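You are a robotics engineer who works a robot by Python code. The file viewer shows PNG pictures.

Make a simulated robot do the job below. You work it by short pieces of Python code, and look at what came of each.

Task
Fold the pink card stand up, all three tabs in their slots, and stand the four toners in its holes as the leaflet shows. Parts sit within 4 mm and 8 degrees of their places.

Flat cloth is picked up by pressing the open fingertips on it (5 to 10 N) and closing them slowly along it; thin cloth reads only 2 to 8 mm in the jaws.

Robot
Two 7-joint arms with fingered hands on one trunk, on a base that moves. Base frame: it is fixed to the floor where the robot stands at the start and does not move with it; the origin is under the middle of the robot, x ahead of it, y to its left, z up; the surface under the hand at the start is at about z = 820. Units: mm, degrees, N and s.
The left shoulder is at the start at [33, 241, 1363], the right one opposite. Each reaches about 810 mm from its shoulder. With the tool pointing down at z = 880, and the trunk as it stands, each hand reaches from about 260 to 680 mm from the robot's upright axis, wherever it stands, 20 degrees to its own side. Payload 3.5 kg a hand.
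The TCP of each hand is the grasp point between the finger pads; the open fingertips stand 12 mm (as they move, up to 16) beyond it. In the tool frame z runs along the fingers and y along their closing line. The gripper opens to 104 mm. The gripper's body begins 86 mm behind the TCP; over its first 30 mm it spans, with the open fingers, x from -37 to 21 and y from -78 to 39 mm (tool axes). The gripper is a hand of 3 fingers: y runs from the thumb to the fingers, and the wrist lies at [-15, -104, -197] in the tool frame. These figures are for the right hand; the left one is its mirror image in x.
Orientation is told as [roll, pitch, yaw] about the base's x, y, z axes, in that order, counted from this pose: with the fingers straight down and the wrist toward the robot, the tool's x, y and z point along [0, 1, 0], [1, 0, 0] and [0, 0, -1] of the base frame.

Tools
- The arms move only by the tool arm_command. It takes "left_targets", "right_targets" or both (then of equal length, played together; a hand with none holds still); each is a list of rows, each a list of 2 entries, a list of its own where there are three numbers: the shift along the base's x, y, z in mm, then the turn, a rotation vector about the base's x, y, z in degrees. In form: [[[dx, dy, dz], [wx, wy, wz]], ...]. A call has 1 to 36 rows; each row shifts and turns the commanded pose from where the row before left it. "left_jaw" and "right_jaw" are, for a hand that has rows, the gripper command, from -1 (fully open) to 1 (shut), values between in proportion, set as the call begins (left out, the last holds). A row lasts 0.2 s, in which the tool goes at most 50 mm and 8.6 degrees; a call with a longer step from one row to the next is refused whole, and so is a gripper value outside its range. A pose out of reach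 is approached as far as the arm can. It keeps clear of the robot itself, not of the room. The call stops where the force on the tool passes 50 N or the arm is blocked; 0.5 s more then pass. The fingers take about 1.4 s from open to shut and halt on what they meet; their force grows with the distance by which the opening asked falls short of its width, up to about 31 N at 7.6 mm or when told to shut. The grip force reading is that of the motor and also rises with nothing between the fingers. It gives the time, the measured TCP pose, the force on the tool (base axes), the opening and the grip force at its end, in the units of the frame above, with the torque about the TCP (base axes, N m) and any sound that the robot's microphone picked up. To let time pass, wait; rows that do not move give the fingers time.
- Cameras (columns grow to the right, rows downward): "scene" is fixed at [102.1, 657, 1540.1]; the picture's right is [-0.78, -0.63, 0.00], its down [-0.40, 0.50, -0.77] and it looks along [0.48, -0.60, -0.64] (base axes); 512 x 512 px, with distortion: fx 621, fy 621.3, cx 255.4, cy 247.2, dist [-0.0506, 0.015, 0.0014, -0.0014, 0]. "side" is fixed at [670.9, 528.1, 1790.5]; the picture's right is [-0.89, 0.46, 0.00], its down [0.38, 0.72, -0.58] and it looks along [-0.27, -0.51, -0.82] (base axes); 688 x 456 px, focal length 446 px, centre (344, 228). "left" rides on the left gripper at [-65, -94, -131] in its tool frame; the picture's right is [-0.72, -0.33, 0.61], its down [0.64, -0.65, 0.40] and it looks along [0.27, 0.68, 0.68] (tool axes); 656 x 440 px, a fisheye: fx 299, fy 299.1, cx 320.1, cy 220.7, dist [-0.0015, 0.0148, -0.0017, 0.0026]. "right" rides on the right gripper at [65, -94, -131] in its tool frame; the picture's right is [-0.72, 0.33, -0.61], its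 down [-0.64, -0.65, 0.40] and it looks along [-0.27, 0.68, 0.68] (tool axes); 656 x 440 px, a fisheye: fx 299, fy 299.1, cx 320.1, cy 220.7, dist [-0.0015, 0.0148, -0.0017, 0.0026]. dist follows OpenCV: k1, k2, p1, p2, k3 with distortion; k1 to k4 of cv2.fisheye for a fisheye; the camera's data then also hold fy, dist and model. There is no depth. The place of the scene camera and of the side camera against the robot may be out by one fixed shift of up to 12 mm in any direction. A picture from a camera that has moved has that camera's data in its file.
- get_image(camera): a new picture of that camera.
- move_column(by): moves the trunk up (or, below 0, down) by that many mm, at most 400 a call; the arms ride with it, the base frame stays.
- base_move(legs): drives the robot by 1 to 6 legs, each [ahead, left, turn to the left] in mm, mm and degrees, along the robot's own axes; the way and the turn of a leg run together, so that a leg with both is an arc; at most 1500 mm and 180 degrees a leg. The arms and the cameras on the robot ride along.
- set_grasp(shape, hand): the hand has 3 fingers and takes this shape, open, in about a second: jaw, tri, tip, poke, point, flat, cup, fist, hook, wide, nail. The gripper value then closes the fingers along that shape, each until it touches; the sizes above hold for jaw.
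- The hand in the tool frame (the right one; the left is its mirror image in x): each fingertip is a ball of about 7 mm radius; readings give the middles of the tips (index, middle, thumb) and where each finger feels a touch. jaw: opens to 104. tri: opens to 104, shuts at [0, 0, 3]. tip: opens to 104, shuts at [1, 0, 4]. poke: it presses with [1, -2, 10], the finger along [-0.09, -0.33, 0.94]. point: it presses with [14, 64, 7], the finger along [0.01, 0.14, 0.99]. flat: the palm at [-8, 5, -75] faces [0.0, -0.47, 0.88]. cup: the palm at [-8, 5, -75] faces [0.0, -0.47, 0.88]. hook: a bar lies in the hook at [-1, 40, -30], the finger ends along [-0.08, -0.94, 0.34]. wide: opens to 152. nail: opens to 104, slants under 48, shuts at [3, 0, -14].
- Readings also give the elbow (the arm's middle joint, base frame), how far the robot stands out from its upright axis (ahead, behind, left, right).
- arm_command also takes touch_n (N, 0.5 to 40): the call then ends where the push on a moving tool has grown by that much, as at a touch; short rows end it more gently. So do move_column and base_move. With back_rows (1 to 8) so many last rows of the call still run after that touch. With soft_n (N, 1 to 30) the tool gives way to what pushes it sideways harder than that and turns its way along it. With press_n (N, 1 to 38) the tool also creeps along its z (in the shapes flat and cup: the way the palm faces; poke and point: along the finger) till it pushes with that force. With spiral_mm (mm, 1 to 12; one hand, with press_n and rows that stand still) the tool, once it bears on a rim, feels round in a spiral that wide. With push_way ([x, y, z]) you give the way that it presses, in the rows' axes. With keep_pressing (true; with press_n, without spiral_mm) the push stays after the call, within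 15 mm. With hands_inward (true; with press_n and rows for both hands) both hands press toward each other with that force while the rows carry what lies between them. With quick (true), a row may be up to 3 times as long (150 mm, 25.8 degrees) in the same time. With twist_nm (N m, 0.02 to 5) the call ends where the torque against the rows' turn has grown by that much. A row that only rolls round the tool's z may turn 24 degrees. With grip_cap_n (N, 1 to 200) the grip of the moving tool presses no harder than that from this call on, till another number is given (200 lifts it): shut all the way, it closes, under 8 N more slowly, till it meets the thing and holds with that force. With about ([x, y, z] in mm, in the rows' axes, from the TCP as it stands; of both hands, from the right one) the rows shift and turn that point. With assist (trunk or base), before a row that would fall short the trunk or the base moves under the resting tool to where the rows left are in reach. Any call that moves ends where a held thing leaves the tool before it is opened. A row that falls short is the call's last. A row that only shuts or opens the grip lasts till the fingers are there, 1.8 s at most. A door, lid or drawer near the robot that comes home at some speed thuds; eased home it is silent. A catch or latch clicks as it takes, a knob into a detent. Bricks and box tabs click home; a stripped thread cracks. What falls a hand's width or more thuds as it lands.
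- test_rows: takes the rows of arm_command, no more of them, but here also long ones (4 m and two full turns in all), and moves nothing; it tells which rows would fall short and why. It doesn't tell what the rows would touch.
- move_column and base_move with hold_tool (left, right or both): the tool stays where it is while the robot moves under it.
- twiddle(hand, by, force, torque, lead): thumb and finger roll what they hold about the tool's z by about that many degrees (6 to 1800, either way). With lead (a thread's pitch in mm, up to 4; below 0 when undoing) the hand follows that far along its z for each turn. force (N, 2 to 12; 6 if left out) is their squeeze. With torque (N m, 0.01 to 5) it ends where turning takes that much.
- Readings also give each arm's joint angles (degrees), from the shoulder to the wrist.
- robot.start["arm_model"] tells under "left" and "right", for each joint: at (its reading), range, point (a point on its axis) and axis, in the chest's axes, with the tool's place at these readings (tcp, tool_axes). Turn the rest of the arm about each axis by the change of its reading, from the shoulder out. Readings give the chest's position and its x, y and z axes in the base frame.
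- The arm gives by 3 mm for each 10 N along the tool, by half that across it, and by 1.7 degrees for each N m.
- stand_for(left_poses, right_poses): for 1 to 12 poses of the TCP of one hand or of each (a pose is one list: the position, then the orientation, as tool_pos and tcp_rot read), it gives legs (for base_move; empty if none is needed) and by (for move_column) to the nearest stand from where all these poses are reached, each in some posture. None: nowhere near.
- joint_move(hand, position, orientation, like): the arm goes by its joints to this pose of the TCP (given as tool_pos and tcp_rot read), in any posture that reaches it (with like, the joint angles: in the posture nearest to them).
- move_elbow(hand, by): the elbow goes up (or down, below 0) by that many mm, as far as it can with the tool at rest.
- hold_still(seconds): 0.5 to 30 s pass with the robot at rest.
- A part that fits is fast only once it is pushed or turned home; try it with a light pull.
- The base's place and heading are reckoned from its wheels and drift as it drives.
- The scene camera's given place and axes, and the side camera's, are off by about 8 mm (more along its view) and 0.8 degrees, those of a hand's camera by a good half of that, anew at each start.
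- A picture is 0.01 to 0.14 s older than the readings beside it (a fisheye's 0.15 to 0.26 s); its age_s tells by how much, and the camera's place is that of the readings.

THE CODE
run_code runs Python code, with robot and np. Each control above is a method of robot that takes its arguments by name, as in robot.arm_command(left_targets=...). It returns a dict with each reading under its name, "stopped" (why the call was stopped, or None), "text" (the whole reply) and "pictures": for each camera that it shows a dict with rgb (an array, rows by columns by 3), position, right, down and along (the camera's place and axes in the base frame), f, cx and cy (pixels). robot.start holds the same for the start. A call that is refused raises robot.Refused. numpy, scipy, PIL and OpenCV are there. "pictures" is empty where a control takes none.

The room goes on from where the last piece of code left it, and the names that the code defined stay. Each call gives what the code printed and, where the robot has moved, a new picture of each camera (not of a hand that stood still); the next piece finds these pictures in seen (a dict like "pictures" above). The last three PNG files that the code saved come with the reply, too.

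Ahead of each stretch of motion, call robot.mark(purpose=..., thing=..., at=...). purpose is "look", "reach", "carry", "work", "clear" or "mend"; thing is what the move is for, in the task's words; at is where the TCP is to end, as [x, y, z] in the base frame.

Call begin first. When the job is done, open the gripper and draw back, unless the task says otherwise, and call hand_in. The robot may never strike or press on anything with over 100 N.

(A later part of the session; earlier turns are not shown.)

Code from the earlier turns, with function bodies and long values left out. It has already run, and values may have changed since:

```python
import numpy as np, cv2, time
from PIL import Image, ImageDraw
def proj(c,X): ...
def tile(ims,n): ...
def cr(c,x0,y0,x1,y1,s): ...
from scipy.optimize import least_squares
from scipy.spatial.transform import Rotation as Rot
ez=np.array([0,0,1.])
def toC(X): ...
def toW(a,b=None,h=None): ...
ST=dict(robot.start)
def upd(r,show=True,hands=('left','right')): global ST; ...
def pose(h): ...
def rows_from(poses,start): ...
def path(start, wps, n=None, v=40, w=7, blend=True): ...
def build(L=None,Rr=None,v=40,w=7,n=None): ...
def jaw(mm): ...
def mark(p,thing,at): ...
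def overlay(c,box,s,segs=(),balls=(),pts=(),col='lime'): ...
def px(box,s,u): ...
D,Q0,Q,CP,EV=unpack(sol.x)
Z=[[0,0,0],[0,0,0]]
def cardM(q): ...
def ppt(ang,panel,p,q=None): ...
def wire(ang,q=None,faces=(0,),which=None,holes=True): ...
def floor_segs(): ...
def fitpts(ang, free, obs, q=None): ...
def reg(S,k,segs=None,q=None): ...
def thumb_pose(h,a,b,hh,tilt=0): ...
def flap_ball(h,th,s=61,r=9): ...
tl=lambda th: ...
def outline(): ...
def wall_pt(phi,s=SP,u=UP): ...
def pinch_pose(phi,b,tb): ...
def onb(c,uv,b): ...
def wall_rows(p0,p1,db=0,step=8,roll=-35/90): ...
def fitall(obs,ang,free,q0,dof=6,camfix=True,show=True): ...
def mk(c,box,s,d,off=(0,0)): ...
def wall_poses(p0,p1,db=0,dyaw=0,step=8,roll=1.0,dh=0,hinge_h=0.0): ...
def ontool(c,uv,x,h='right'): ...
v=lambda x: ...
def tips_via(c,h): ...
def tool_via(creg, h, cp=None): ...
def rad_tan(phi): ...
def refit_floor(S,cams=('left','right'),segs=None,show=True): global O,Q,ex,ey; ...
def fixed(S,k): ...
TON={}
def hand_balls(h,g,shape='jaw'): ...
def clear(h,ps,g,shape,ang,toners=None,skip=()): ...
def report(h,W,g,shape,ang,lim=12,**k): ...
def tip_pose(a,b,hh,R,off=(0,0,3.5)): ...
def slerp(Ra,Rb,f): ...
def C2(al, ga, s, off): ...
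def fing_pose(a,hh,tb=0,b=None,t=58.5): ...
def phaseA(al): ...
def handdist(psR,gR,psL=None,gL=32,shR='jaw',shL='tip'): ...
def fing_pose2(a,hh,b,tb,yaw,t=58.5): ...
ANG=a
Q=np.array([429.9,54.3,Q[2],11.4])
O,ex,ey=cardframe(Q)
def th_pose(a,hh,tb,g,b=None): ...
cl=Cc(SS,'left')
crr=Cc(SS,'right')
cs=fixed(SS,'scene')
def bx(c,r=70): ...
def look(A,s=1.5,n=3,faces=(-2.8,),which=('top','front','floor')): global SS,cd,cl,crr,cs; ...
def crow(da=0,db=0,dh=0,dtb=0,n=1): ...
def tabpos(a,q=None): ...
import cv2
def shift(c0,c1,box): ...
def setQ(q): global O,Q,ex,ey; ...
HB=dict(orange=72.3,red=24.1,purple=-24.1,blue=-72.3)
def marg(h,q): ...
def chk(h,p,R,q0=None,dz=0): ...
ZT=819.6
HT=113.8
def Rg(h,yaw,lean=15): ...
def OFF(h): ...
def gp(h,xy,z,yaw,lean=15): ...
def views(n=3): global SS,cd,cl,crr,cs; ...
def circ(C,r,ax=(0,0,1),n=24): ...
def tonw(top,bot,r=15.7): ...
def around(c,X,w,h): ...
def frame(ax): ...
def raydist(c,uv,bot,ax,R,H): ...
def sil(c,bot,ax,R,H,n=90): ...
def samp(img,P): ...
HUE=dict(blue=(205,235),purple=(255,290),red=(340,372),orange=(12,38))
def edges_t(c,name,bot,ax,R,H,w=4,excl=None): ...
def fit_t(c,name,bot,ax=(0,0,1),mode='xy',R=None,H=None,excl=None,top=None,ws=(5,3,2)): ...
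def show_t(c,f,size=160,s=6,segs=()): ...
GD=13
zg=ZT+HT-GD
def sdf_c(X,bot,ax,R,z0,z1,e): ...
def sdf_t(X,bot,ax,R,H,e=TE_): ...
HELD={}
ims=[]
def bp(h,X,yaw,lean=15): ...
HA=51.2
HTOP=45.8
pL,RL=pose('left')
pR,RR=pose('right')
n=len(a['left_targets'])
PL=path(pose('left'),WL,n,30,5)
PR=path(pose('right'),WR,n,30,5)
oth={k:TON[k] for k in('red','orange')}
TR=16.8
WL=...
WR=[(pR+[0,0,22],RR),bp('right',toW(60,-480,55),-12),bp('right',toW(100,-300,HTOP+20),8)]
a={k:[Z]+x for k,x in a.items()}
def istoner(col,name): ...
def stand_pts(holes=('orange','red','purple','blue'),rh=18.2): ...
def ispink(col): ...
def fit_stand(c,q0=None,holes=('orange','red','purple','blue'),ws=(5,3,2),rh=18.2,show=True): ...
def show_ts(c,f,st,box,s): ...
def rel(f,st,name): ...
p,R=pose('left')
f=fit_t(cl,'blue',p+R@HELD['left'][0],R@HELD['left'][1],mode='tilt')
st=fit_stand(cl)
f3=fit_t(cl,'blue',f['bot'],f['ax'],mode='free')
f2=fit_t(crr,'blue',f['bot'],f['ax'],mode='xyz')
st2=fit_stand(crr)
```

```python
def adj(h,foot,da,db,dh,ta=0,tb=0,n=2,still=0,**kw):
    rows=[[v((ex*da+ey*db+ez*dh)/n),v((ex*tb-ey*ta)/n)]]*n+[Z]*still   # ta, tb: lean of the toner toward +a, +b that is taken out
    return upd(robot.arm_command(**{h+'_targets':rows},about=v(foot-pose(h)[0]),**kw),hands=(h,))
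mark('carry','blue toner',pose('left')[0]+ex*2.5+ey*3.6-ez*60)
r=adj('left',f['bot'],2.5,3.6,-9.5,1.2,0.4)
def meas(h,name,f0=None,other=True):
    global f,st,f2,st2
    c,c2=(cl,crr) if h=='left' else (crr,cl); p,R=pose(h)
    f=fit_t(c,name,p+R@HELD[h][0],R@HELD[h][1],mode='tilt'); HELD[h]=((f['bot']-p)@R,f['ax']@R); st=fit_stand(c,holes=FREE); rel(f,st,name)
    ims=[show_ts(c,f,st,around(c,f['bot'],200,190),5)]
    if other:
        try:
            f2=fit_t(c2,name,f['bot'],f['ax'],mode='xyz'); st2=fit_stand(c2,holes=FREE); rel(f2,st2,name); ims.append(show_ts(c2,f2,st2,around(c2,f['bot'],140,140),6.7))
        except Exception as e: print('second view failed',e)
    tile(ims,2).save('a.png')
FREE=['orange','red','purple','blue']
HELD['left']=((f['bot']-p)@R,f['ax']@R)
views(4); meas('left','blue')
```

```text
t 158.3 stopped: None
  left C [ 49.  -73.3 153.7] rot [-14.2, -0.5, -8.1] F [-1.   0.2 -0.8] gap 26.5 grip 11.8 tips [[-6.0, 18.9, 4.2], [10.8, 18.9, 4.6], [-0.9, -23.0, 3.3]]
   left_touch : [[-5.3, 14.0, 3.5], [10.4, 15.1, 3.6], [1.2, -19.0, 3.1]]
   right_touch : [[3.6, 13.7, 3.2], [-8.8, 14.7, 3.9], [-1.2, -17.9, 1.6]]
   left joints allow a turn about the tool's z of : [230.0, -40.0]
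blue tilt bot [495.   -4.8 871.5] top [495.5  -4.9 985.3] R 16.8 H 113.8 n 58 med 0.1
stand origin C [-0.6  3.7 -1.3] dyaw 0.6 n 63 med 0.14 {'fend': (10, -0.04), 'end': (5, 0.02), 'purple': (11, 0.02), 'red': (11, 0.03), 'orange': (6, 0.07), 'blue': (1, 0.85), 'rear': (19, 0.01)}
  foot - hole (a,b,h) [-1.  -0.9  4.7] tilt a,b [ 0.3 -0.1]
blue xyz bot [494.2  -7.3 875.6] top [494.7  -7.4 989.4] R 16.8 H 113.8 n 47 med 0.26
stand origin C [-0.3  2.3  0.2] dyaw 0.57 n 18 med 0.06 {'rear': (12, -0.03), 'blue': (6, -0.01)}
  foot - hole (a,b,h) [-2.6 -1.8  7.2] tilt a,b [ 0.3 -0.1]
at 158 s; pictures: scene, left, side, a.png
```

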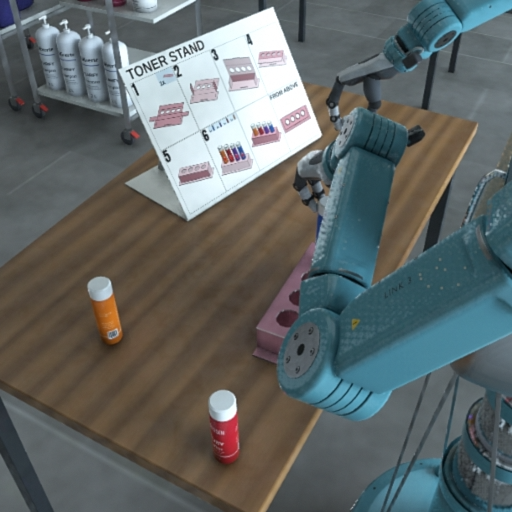

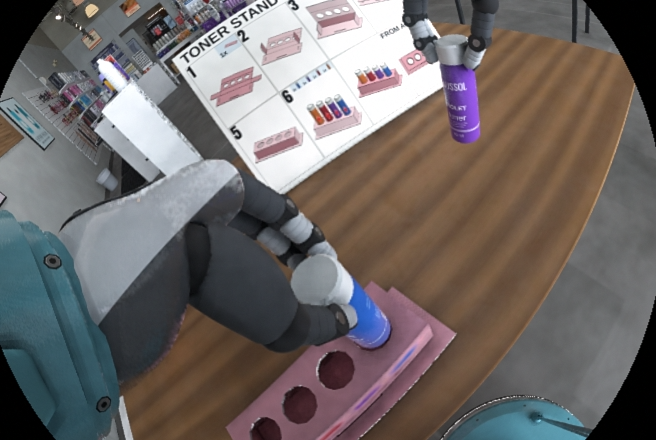

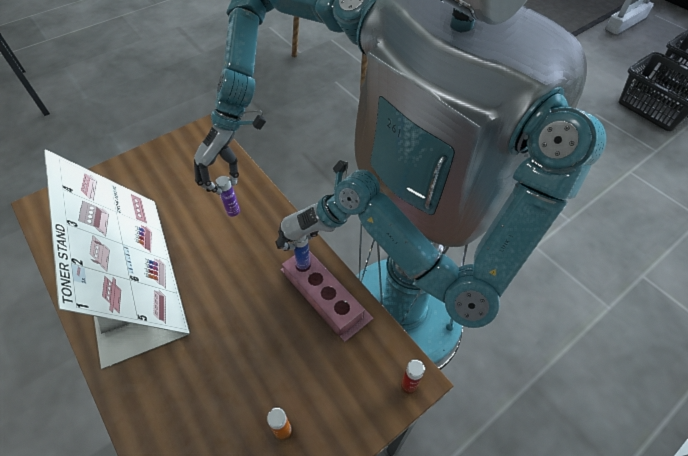

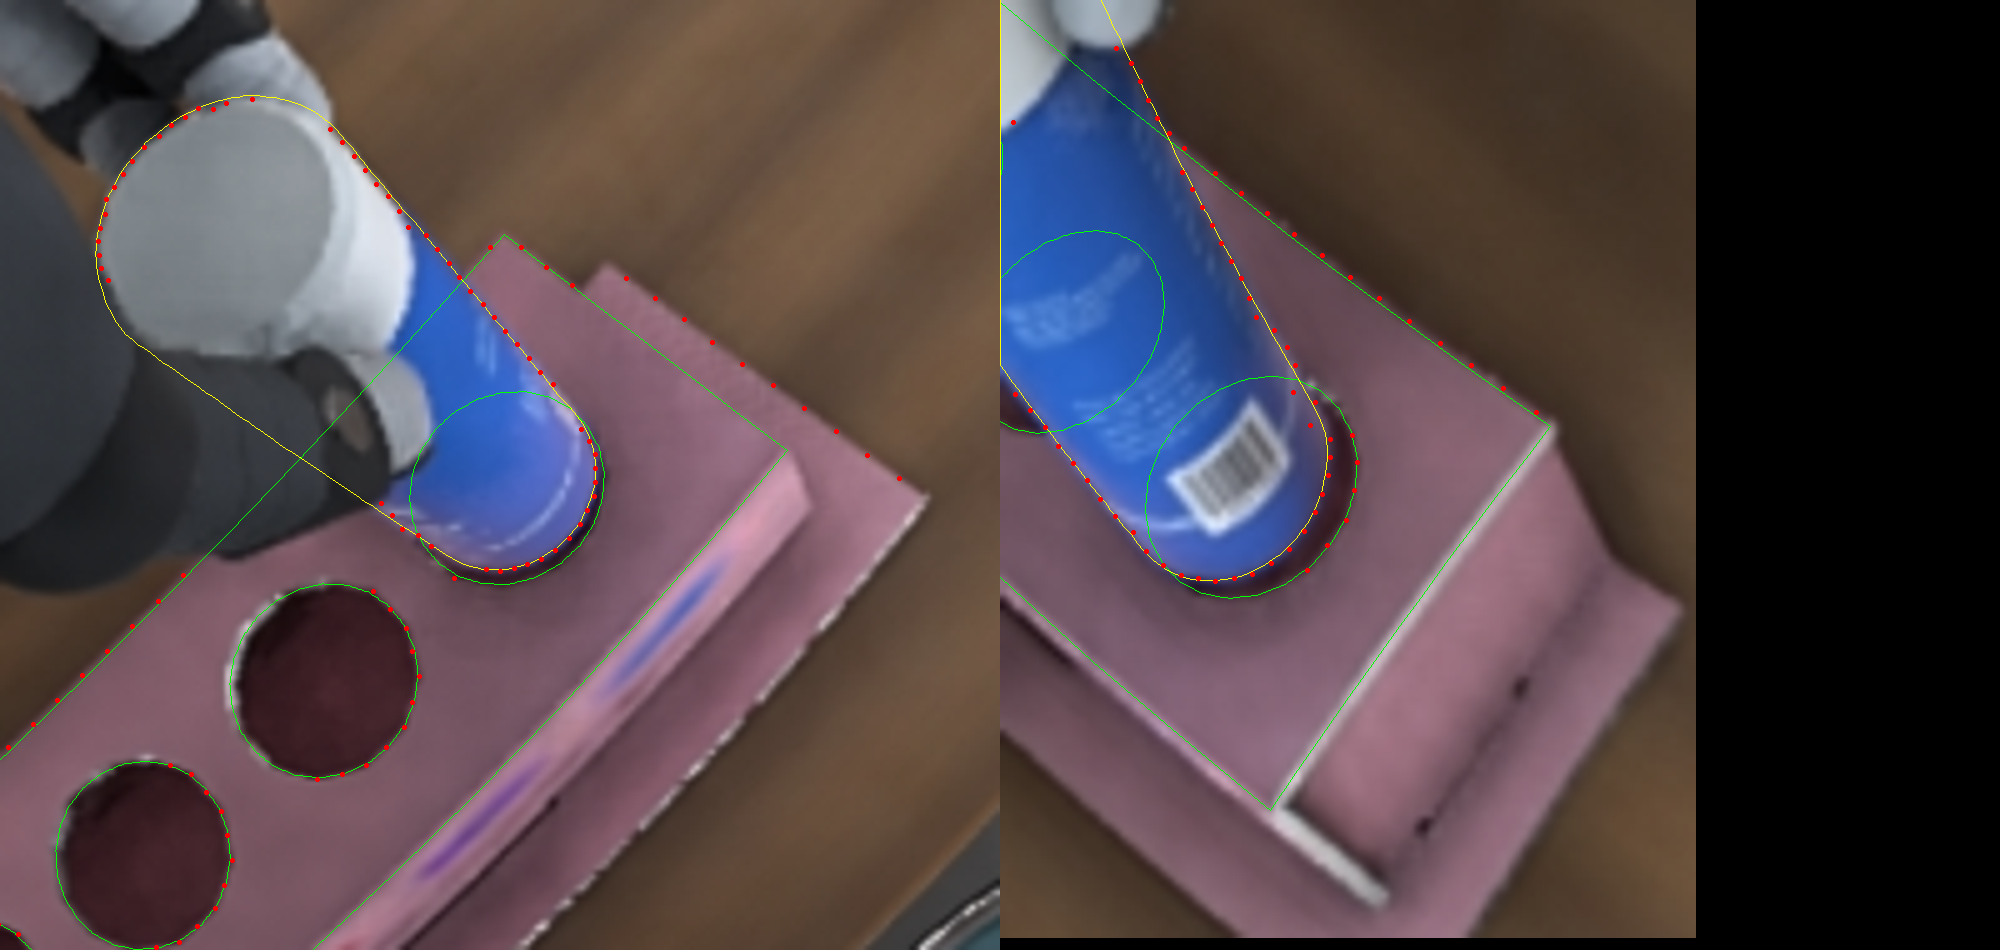

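```python
def insert(h,da,db,hgt,ta=0,tb=0,foot=None):
    tot=hgt+HTOP; rows=[[v(ex*da+ey*db-ez*1.5),v(ex*tb-ey*ta)]]+crow(0,0,-3,0,1)+crow(0,0,-8,0,2); rest=tot-12.5-4; n=int(np.ceil(rest/5))
    rows+=crow(0,0,-rest,0,n)+crow(0,0,-9,0,6); p0=pose(h)[0]
    kw={} if foot is None else dict(about=v(foot-p0))
    r=upd(robot.arm_command(**{h+'_targets':rows},touch_n=2.5,**kw),hands=(h,)); print('went down',round(p0[2]-pose(h)[0][2],1),'of',round(tot,1)); return r
r=insert('left',1.7,0.9,6)
views(3)
tile([cr(cl,260,230,480,440,4.3),cr(crr,0,170,130,350,5)],2).save('a.png')
```

```text
t 162.2 stopped: stopped in row 17 (left hand): the force on the tool changed by as much as was asked; the commanded pose now lies on the row's line, as far along as the tool got
  left C [ 50.4 -72.1 102.6] rot [-14.2, -0.4, -8.0] F [-0.5  0.   0.2] gap 26.5 grip 11.4 tips [[-6.0, 18.9, 4.2], [10.8, 18.9, 4.6], [-0.9, -23.0, 3.3]]
   left_touch : [[-4.8, 14.5, 4.1], [11.0, 15.1, 3.9], [1.0, -18.6, 3.4]]
   right_touch : [[3.6, 13.6, 3.0], [-8.5, 14.9, 4.0], [-1.0, -17.6, 2.3]]
   left joints allow a turn about the tool's z of : [220.0, -50.0]
   stopped in row 17 (left hand) : the force on the tool changed by as much as was asked; the commanded pose now lies on the row's line, as far along as the tool got
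went down 51.1 of 51.8
at 162 s; pictures: scene, left, side, a.png
```

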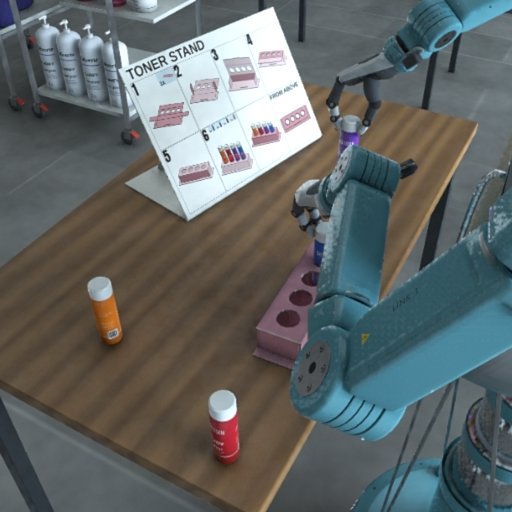

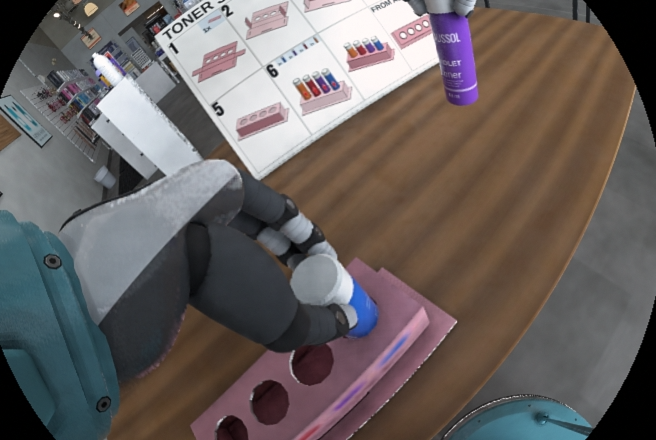

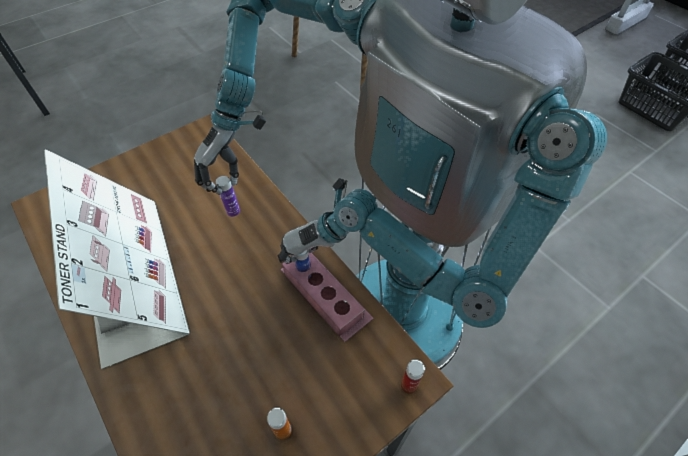

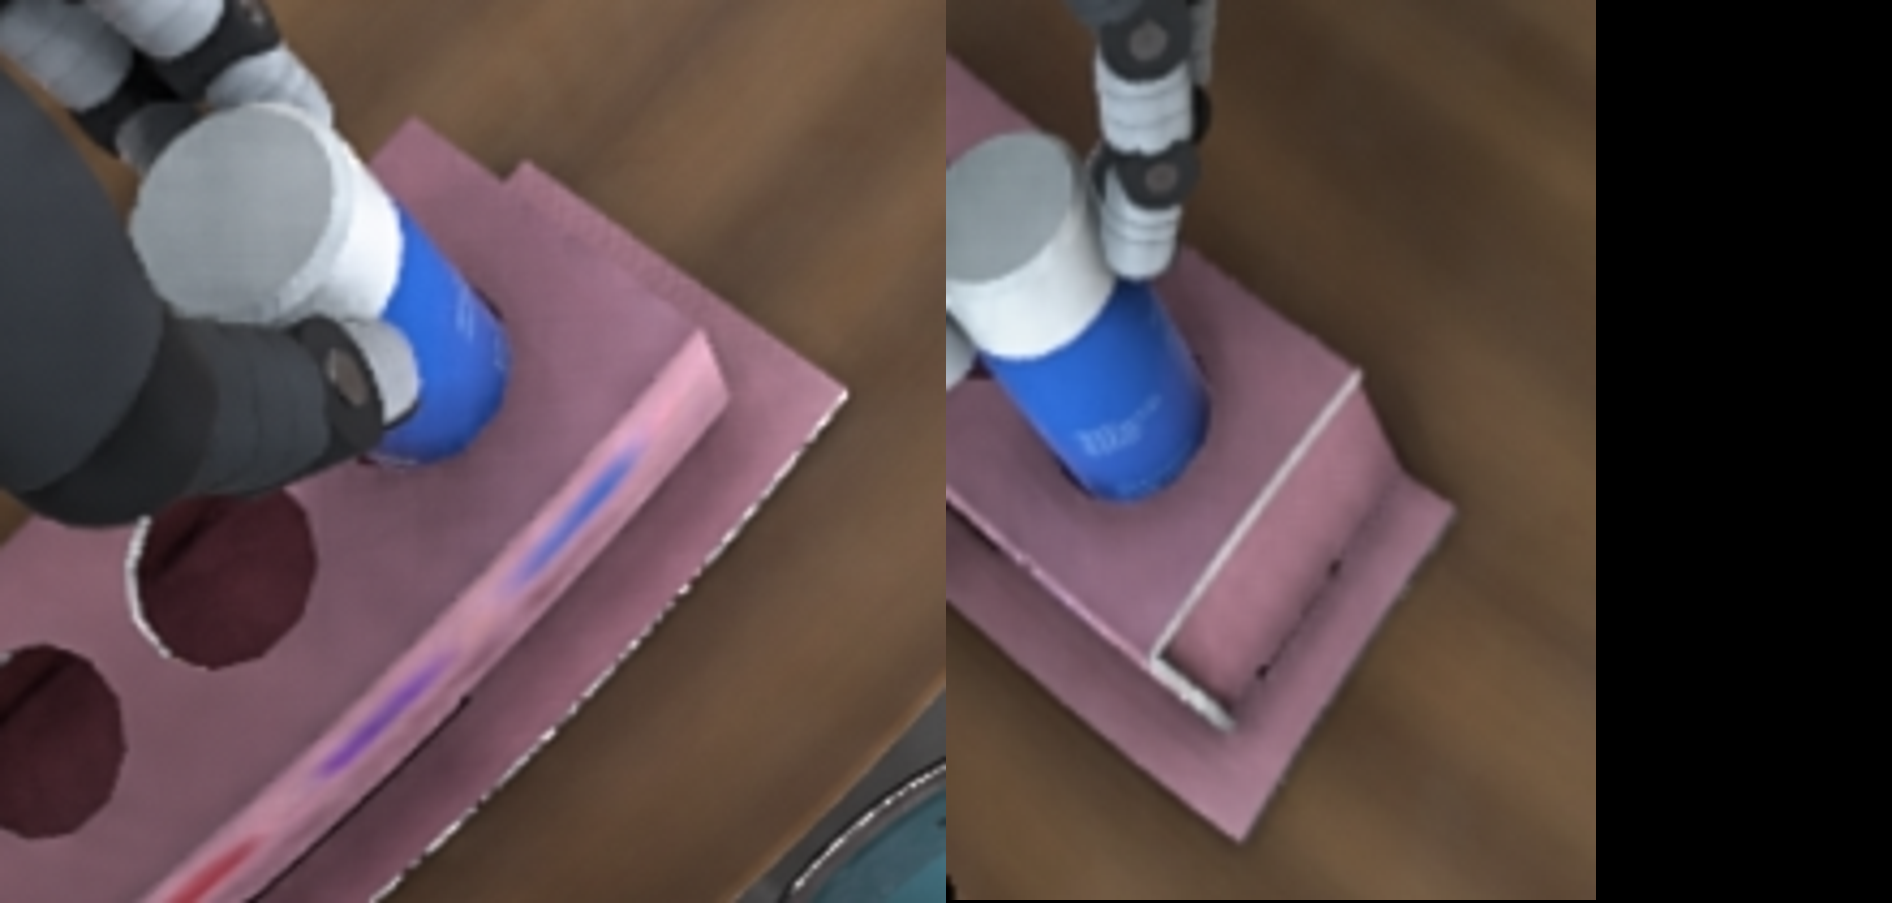

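```python
setQ(np.r_[toW(-0.8,2.9,0),Q[3]+0.5]); print(Q)
TON['blue']=toW(HA,HB['blue'],HT); FREE=['orange','red','purple']
p,R=pose('right'); f=fit_t(crr,'purple',p+R@HELD['right'][0],R@HELD['right'][1],mode='tilt'); HELD['right']=((f['bot']-p)@R,f['ax']@R); print(np.round(np.degrees([f['ax']@ex,f['ax']@ey]),1),HELD['right'])
def bp(h,X,yaw,lean=15):
    R=Rg(h,yaw,lean); ax=R@HELD[h][1]; w=np.cross(ax,ez); R=Rot.from_rotvec(w).as_matrix()@R; return (np.asarray(X,float)-R@HELD[h][0],R)
pL,RL=pose('left'); YR=0
WL=[(pL+ez*38,RL),(pL+ez*55+ey*60,RL),gp('left',TON['red'][:2]+[15,-70],zg+55,YR),gp('left',TON['red'],zg+38,YR)]
WR=[bp('right',toW(108,-120,HTOP+22),10),bp('right',toW(104,-55,HTOP+22),11),bp('right',toW(84,-26,HTOP+20),12),bp('right',toW(HA,HB['purple'],HTOP+8),12)]
PL=[pose('left')]*3+path(pose('left'),WL,15,36,6)+[WL[-1]]*0
PR=[pose('right')]*5+path(pose('right'),WR,13,30,6)
a=dict(left_targets=rows_from(PL,pose('left')),right_targets=rows_from(PR,pose('right')))
print([round(np.linalg.norm(x[0])) for x in a['left_targets']],[round(np.linalg.norm(x[0])) for x in a['right_targets']])
print([handdist(y,26,x,62,'jaw','jaw') for x,y in zip(PL,PR)])
print([round(float(np.linalg.norm((y[0]+y[1]@HELD['right'][0]-TON['blue'])[:2])-33.6)) for y in PR])
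oth={k:TON[k] for k in('red','orange','blue')}
print([round(min(clear('left',x,62,'jaw',ANG,oth).values())) for x in PL]); print([round(min(clear('right',x,30,'jaw',ANG,oth).values())) for x in PR])
print(robot.test_rows(**a)['text'])
print(robot.test_rows(**build(WL+[gp('left',TON['red'],zg,YR)],WR+[bp('right',toW(HA,HB['purple'],0),12)]))['text'])
```

```text
[429.68758763  54.53471352 822.29700877  12.82813966]
purple tilt bot [ 592.6 -218.4  887.8] top [ 595.5 -222.9 1001.4] R 16.8 H 113.8 n 59 med 0.21
[ 0.9 -2.6] (array([-27.28683581,   1.75821765,  99.88082599]), array([ 0.21674491,  0.02004095, -0.97602254]))
[0, 0, 0, 16, 21, 23, 28, 30, 32, 33, 33, 33, 32, 30, 28, 24, 21, 16] [0, 0, 0, 0, 0, 15, 20, 24, 27, 29, 31, 31, 30, 29, 26, 24, 20, 15]
[172.6, 172.6, 172.6, 168.1, 164.0, 169.5, 175.1, 179.5, 182.6, 184.5, 185.5, 185.7, 185.7, 185.4, 186.1, 188.8, 205.2, 219.1]
[201, 201, 201, 201, 201, 187, 168, 146, 121, 96, 70, 47, 28, 20, 20, 23, 16, 15]
[14, 14, 14, 14, 23, 28, 39, 57, 81, 98, 98, 101, 101, 77, 56, 40, 30, 25]
[158, 158, 158, 158, 158, 158, 158, 155, 130, 105, 81, 61, 50, 47, 50, 56, 50, 42]
every row is in reach
left fingertips at the last pose, as now bent (base frame): [[429.0, 334.0, 961.0], [429.0, 351.0, 956.0], [387.0, 340.0, 960.0]]
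right fingertips at the last pose, as now bent (base frame): [[497.0, 56.0, 978.0], [503.0, 40.0, 974.0], [459.0, 41.0, 978.0]]
every row is in reach
left fingertips at the last pose, as now bent (base frame): [[430.0, 334.0, 923.0], [430.0, 350.0, 918.0], [388.0, 340.0, 922.0]]
right fingertips at the last pose, as now bent (base frame): [[497.0, 56.0, 924.0], [503.0, 40.0, 920.0], [458.0, 41.0, 924.0]]
at 162 s; pictures: scene, side
```

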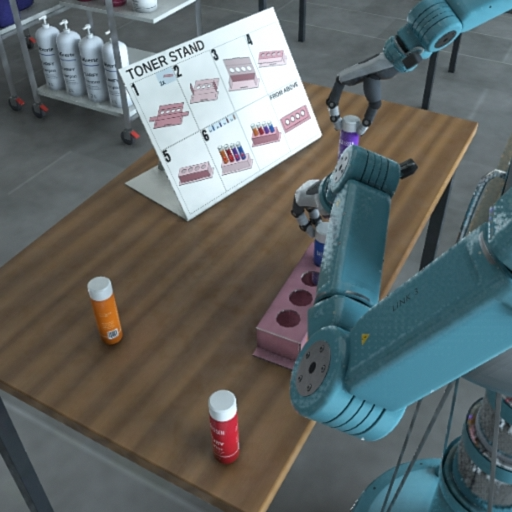

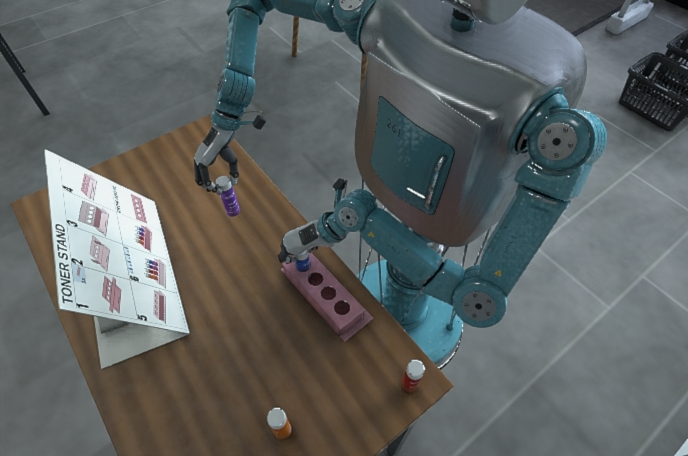

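```python
mark('carry','purple toner (the left hand leaves the blue toner for the red one)',WR[-1][0])
r=upd(robot.arm_command(**a,left_jaw=jaw(62)))
print(np.round(pose('right')[0]-WR[-1][0],1),ST['left_joint angles'],ST['right_joint angles'])
views(4); meas('right','purple',other=False)
fr=fit_t(cl,'red',np.r_[TON['red'][:2],ZT],mode='xy'); fr2=fit_t(cl,'red',fr['bot'],mode='xyz'); show_t(cl,fr2).save('b.png')
```

```text
t 167.6 stopped: None
  left C [ 44.7 283.8 139.4] rot [-15.1, -0.7, -0.1] F [ 0.5 -0.7 -1.5] gap 61.5 grip 0.0 tips [[-5.9, 37.9, 4.2], [11.1, 38.2, 4.2], [-0.4, -40.1, 3.6]]
  right C [ 47.6 -19.9 158.3] rot [12.7, -1.3, 12.0] F [-0.4  0.6 -1.1] gap 28.0 grip 12.2 tips [[6.5, 17.8, 2.8], [-11.5, 19.6, 4.8], [0.3, -23.5, 2.0]]
   right_touch : [[2.5, 14.1, 2.3], [-9.3, 14.5, 3.6], [-0.4, -17.7, 1.8]]
   left joints allow a turn about the tool's z of : [0.0, -130.0]
   right joints allow a turn about the tool's z of : [70.0, -90.0]
[ 0.3 -0.8  1.1] [12.8, 86.3, -43.7, 129.9, 42.3, -29.5, 54.8] [58.9, 26.9, -89.2, 130.4, 16.7, -93.4, 101.1]
purple tilt bot [485.1  45.3 877.4] top [478.5  43.  991. ] R 16.8 H 113.8 n 44 med 0.13
stand origin C [-0.2  0.3 -0.6] dyaw -0.07 n 72 med 0.12 {'fend': (12, -1.53), 'end': (15, -0.01), 'purple': (8, -0.05), 'red': (10, 0.05), 'orange': (11, -0.05), 'rear': (16, 0.03)}
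  foot - hole (a,b,h) [ 1.   2.6 10. ] tilt a,b [-3.5 -0.4]
red xy bot [411.9 342.3 819.6] top [411.9 342.3 933.4] R 16.8 H 113.8 n 71 med 0.16
red xyz bot [411.6 342.2 820.1] top [411.6 342.2 933.9] R 16.8 H 113.8 n 69 med 0.15
at 168 s; pictures: scene, right, left, side, a.png, b.png
```

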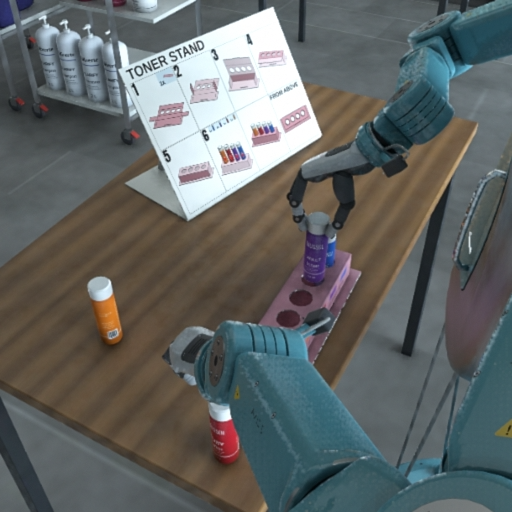

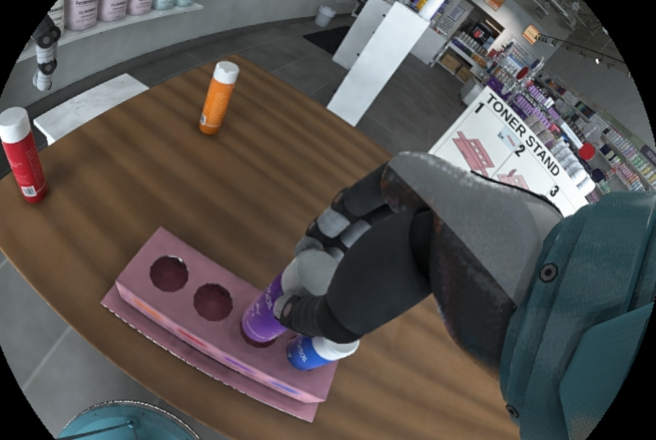

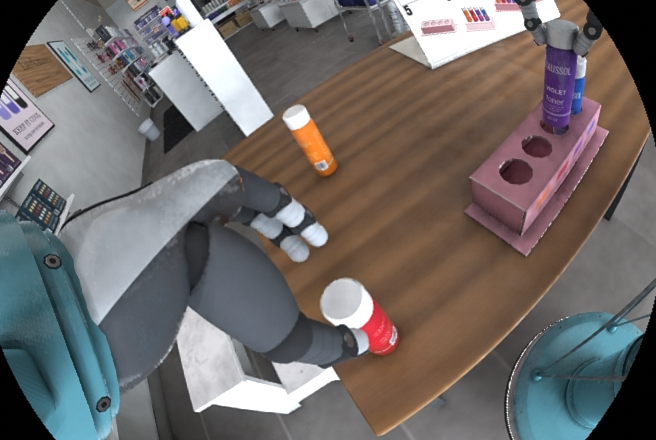

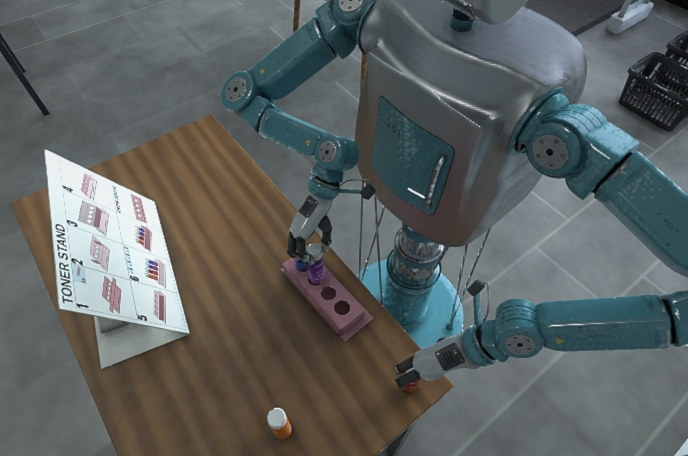

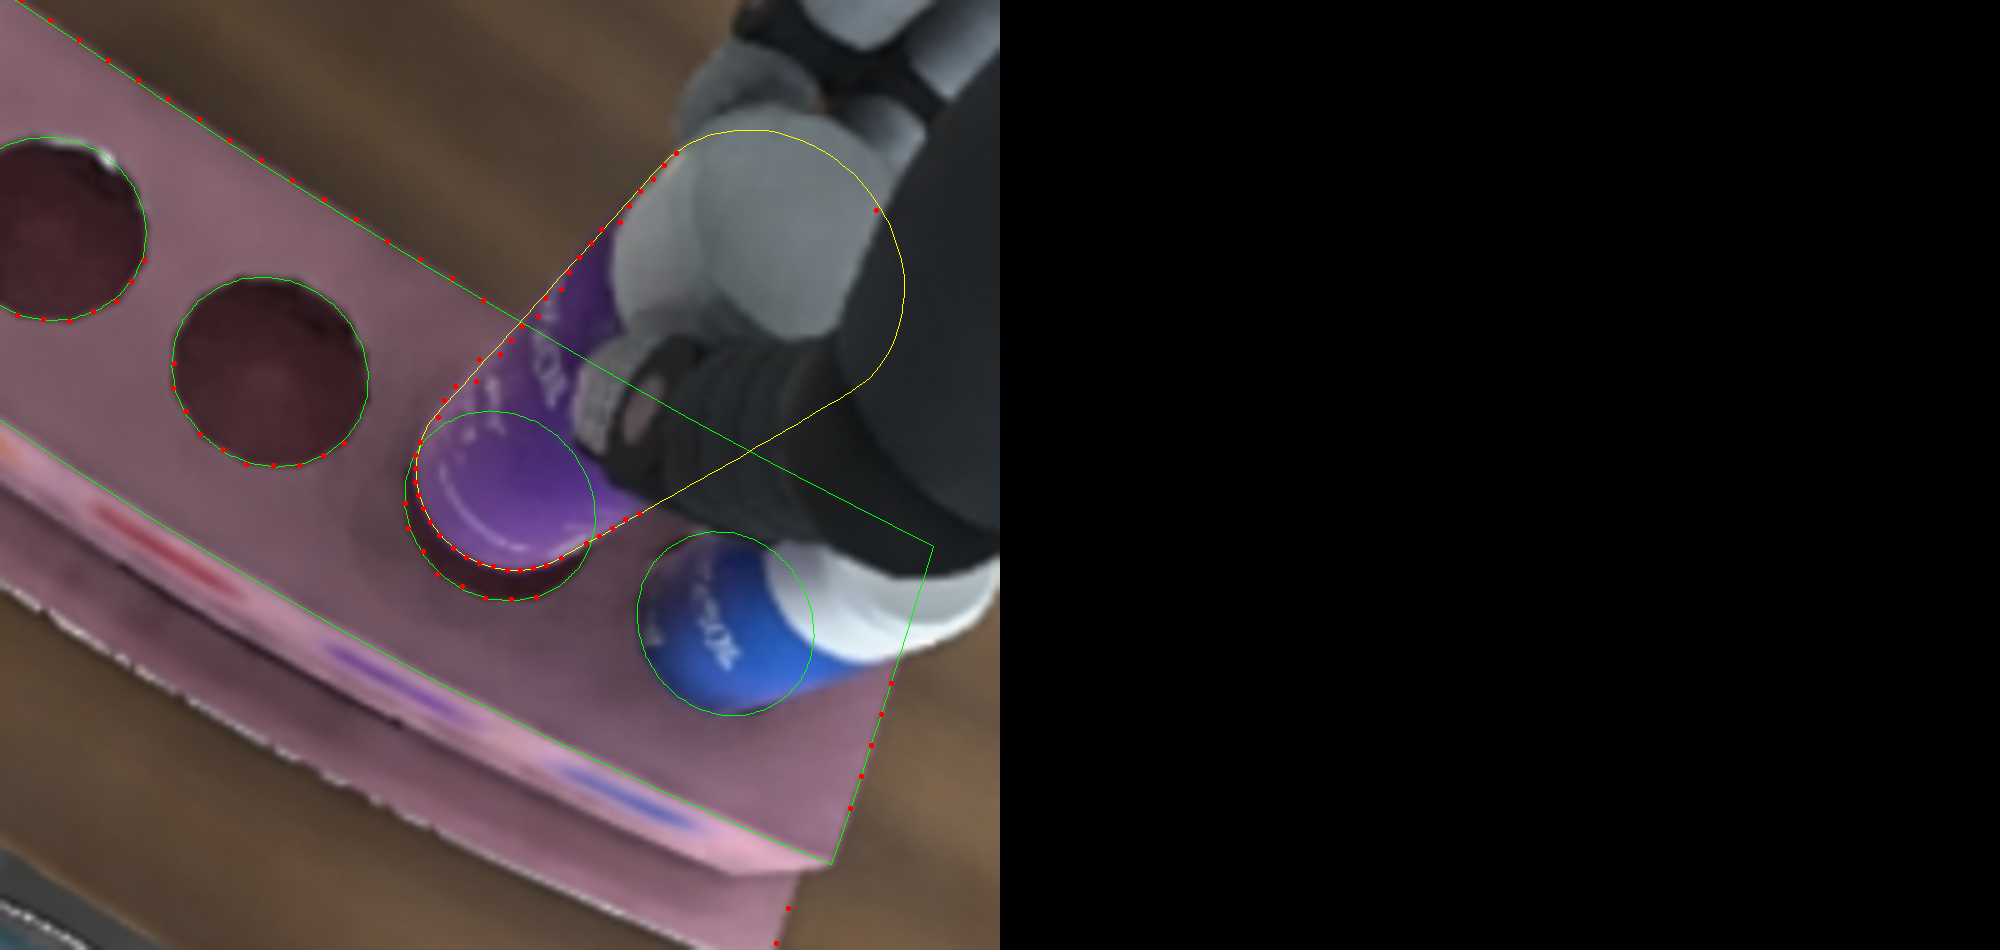

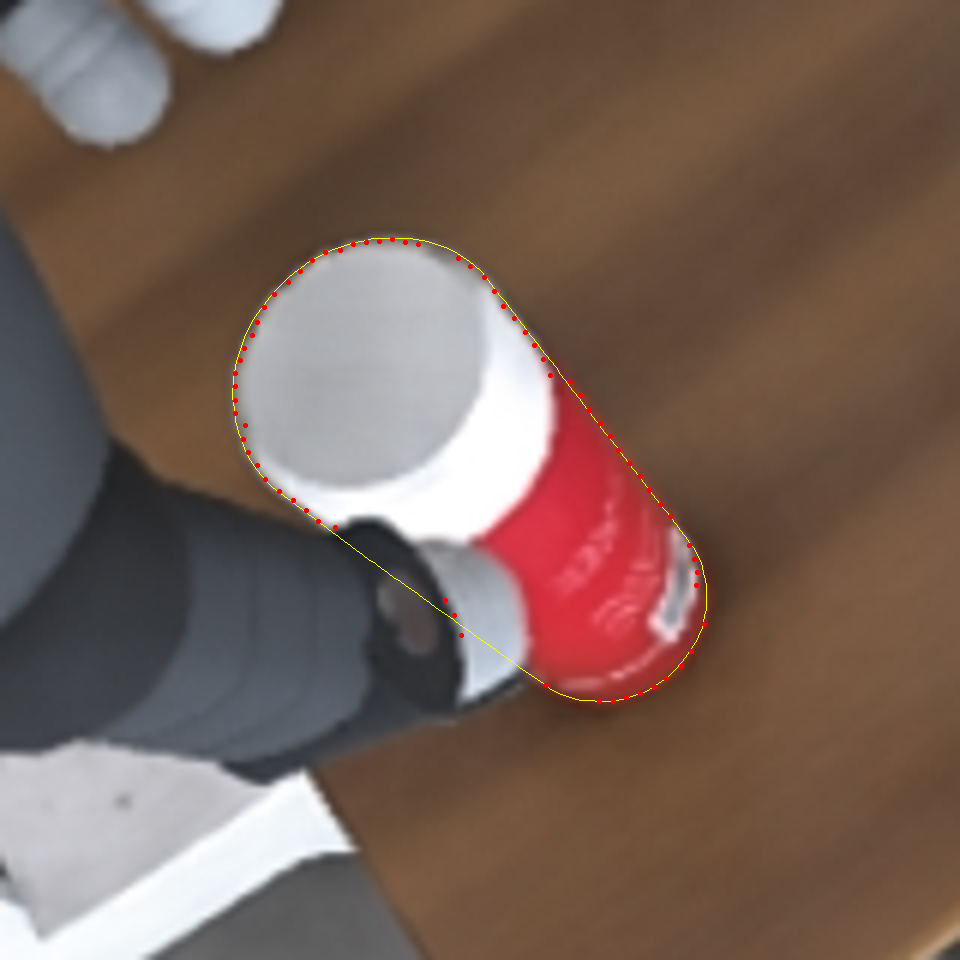

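```python
GRIP={'right':np.array([-27.29,1.76,99.88])+np.array([0.21674,0.02004,-0.97602])*(HT-13)}
print(GRIP)
def fit_foot(c,name,h,ws=(5,3,2)):
    p,R=pose(h); g=p+R@GRIP[h]; ax=R@HELD[h][1]
    for w in ws:
        E=edges_t(c,name,g-ax*(HT-13),ax,TR,HT,w); a0=ax.copy()
        un=lambda x:(a0+[x[0]/100,x[1]/100,0])/np.linalg.norm(a0+[x[0]/100,x[1]/100,0])
        s=least_squares(lambda x:raydist(c,E,g-un(x)*(HT-13),un(x),TR,HT),[0,0],loss='cauchy',f_scale=.4); ax=un(s.x)
    print(name,'n',len(E),'med',round(float(np.median(np.abs(s.fun))),2)); return dict(bot=g-ax*(HT-13),ax=ax,R=TR,H=HT,E=E)
HELD['right']=(np.array([-27.29,1.76,99.88]),np.array([0.21674,0.02004,-0.97602]))
f=fit_foot(crr,'purple','right'); st=fit_stand(crr,holes=FREE); rel(f,st,'purple')
f2=fit_t(cl,'purple',f['bot'],f['ax'],mode='xyz'); st2=fit_stand(cl,holes=FREE); rel(f2,st2,'purple')
f3=fit_t(cl,'purple',f2['bot'],f2['ax'],mode='tilt'); rel(f3,st2,'purple')
f4=fit_t(cs,'purple',f['bot'],f['ax'],mode='tilt'); print(np.round(np.degrees([f4['ax']@ex,f4['ax']@ey]),1))
tile([show_ts(crr,f,st,around(crr,f['bot'],200,190),5),show_ts(cl,f2,st2,(490,5,630,195),5)],2).crop((0,0,1700,950)).save('a.png')
```

```text
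{'right': array([-5.442608,  3.780032,  1.497184])}
purple n 37 med 0.17
stand origin C [-0.2  0.3 -0.6] dyaw -0.07 n 72 med 0.12 {'fend': (12, -1.53), 'end': (15, -0.01), 'purple': (8, -0.05), 'red': (10, 0.05), 'orange': (11, -0.05), 'rear': (16, 0.03)}
  foot - hole (a,b,h) [0.7 2.8 9.8] tilt a,b [-0.2 -2.2]
purple xyz bot [483.8  46.7 879.2] top [484.5  42.4 992.9] R 16.8 H 113.8 n 53 med 0.2
stand origin C [ 2.2 -0.8 -0.6] dyaw 0.12 n 56 med 0.14 {'fend': (2, -0.1), 'end': (3, -0.13), 'purple': (6, 0.07), 'red': (12, -0.12), 'orange': (11, 0.02), 'rear': (22, 0.06)}
  foot - hole (a,b,h) [-2.4  5.2 11.7] tilt a,b [-0.2 -2.2]
purple tilt bot [484.1  46.4 879.2] top [484.1  42.4 992.9] R 16.8 H 113.8 n 56 med 0.27
  foot - hole (a,b,h) [-2.2  4.8 11.7] tilt a,b [-0.5 -2. ]
purple tilt bot [481.6  45.  877.4] top [483.7  39.8 991. ] R 16.8 H 113.8 n 55 med 0.27
[ 0.4 -2.8]
at 168 s; pictures: a.png
```

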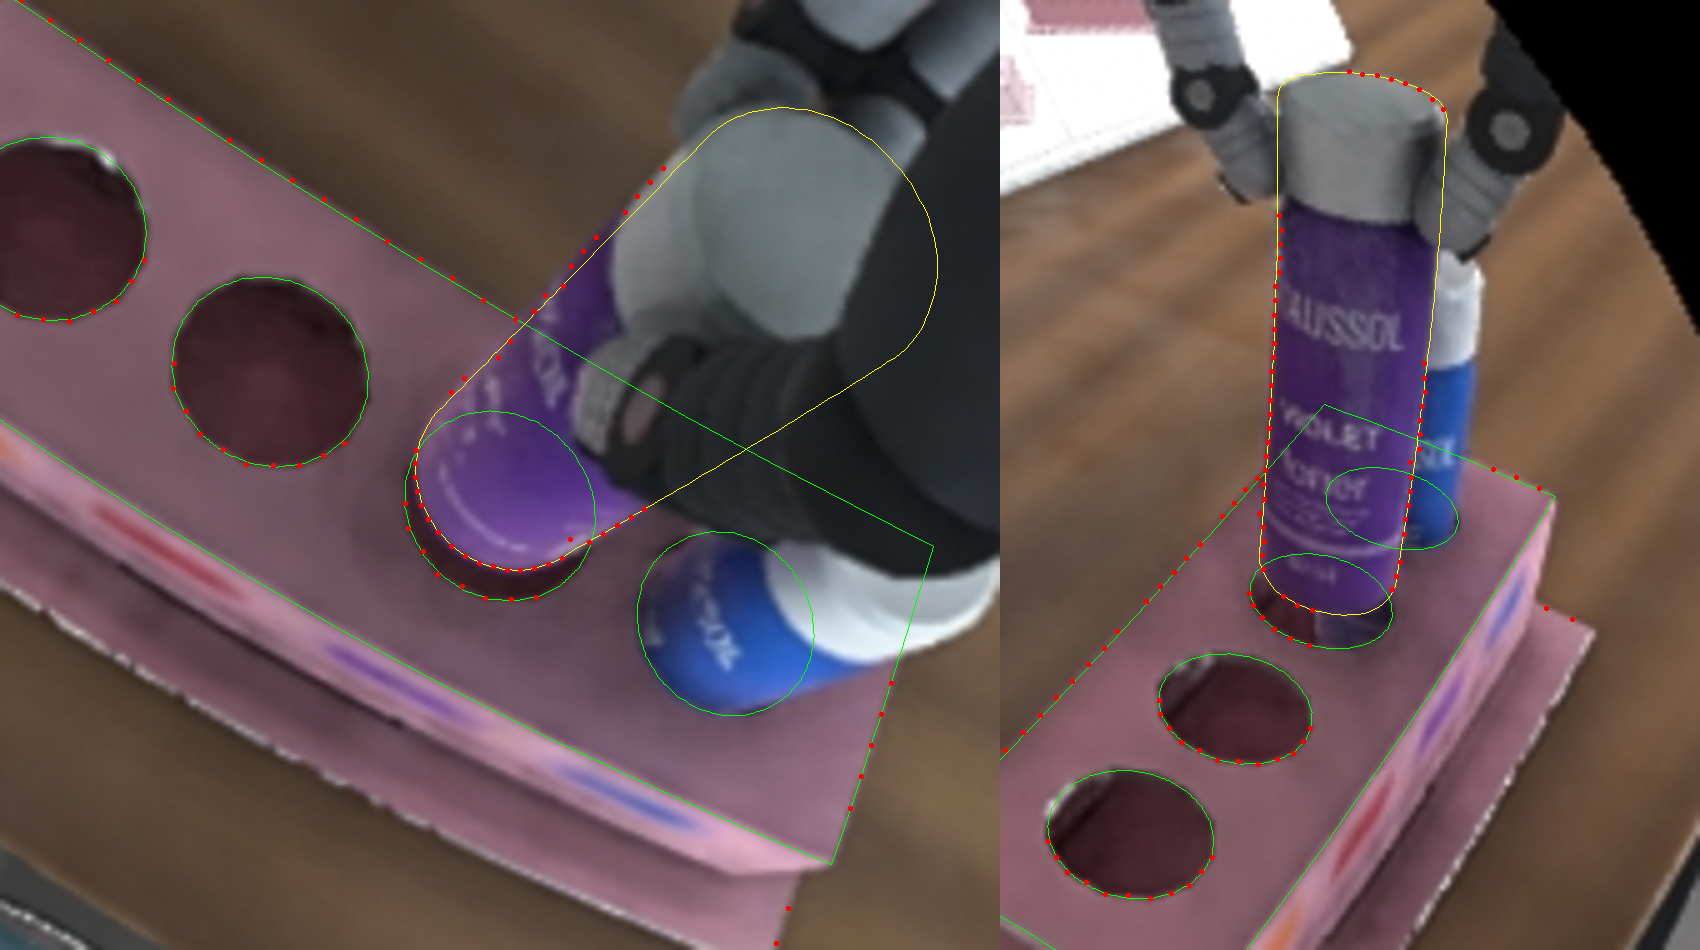

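```python
bxx=(235,235,345,350); im=np.asarray(cr(crr,*bxx,10)).astype(float); im=np.clip((im-30)*255/120,0,255).astype(np.uint8); Image.fromarray(im).save('a.png')
```

```text
at 168 s; pictures: a.png
```

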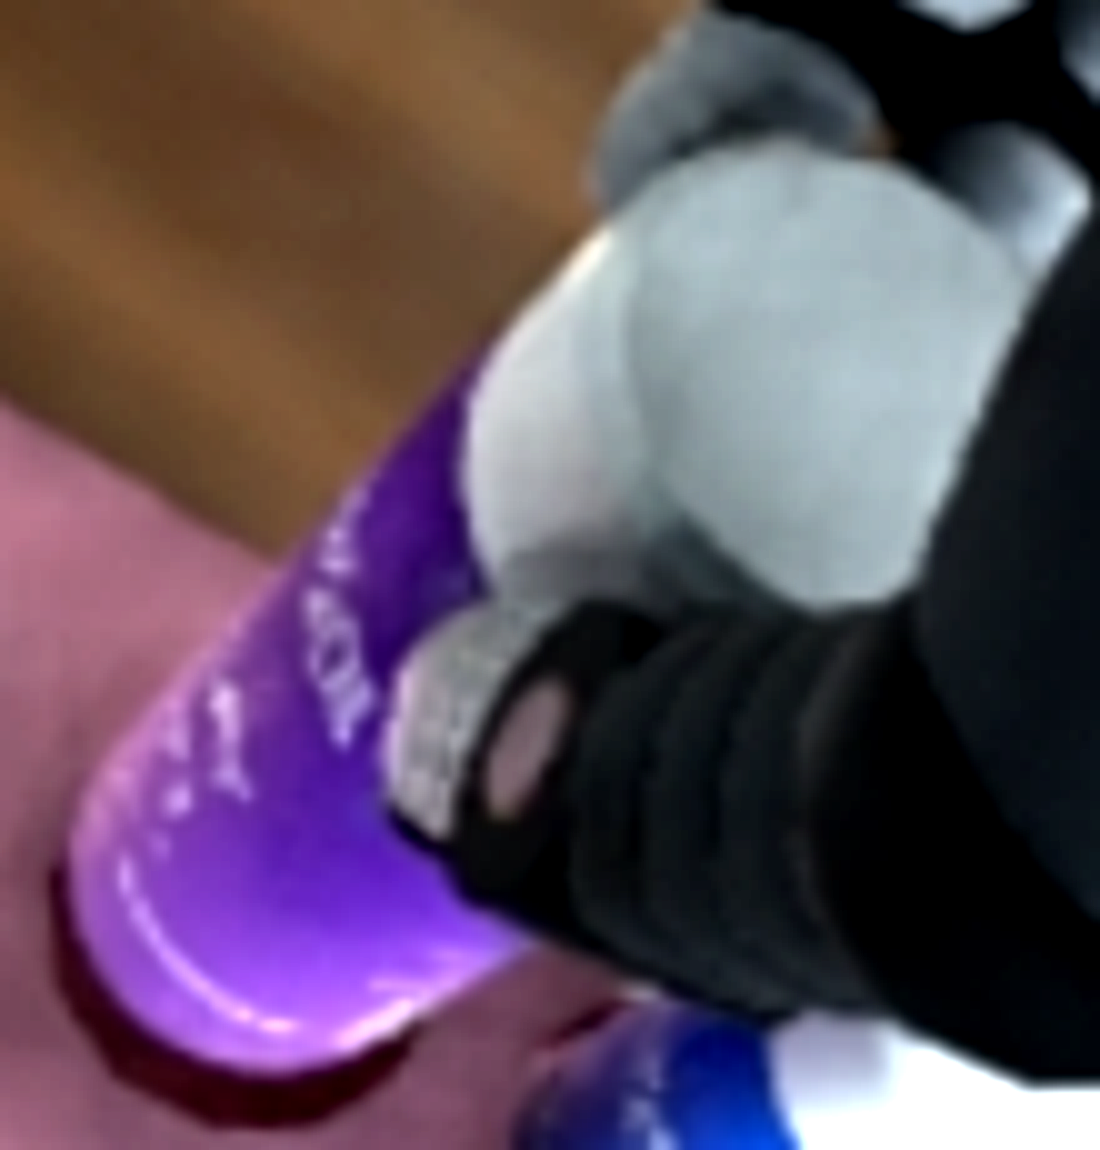

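```python
man=[(520,312),(560,265),(600,222),(650,182),(700,155),(770,138),(830,150),(890,170),(960,207),(1015,265)]
Em=np.array([px(bxx,10,u) for u in man]); Eall=np.r_[f['E'],Em,Em]
def fit_pts(c,E,f0,dz=False):
    b0=f0['bot']; t0=b0+f0['ax']*HT
    def un(x):
        z=x[4] if dz else 0; b=b0+[x[0],x[1],z]; t=t0+[x[2],x[3],z]; a=(t-b)/np.linalg.norm(t-b); return b,a
    s=least_squares(lambda x:raydist(c,E,*un(x),TR,HT),np.zeros(5 if dz else 4),loss='cauchy',f_scale=.4); b,a=un(s.x); print('med',np.round(np.median(np.abs(s.fun)),2)); return dict(bot=b,ax=a,R=TR,H=HT,E=E)
p,R=pose('right')
for dz in(False,True):
    g=fit_pts(crr,Eall,f,dz); rel(g,st,'purple'); print(' grip pt',np.round((g['bot']+g['ax']*(HT-13)-p)@R,1),'foot',np.round((g['bot']-p)@R,1))
g=fit_pts(crr,Eall,f)
show_ts(crr,g,st,around(crr,f['bot'],200,190),5).save('a.png')
```

```text
med 0.17
  foot - hole (a,b,h) [0.7 2.6 9.8] tilt a,b [-0.5 -1. ]
 grip pt [-3.6  3.2  1.8] foot [-24.    1.7 100.5]
med 0.1
  foot - hole (a,b,h) [-0.5  3.2 14. ] tilt a,b [-1.8 -0.9]
 grip pt [-2.  -0.2 -2.1] foot [-22.5   0.7  96.6]
med 0.17
at 168 s; pictures: a.png
```

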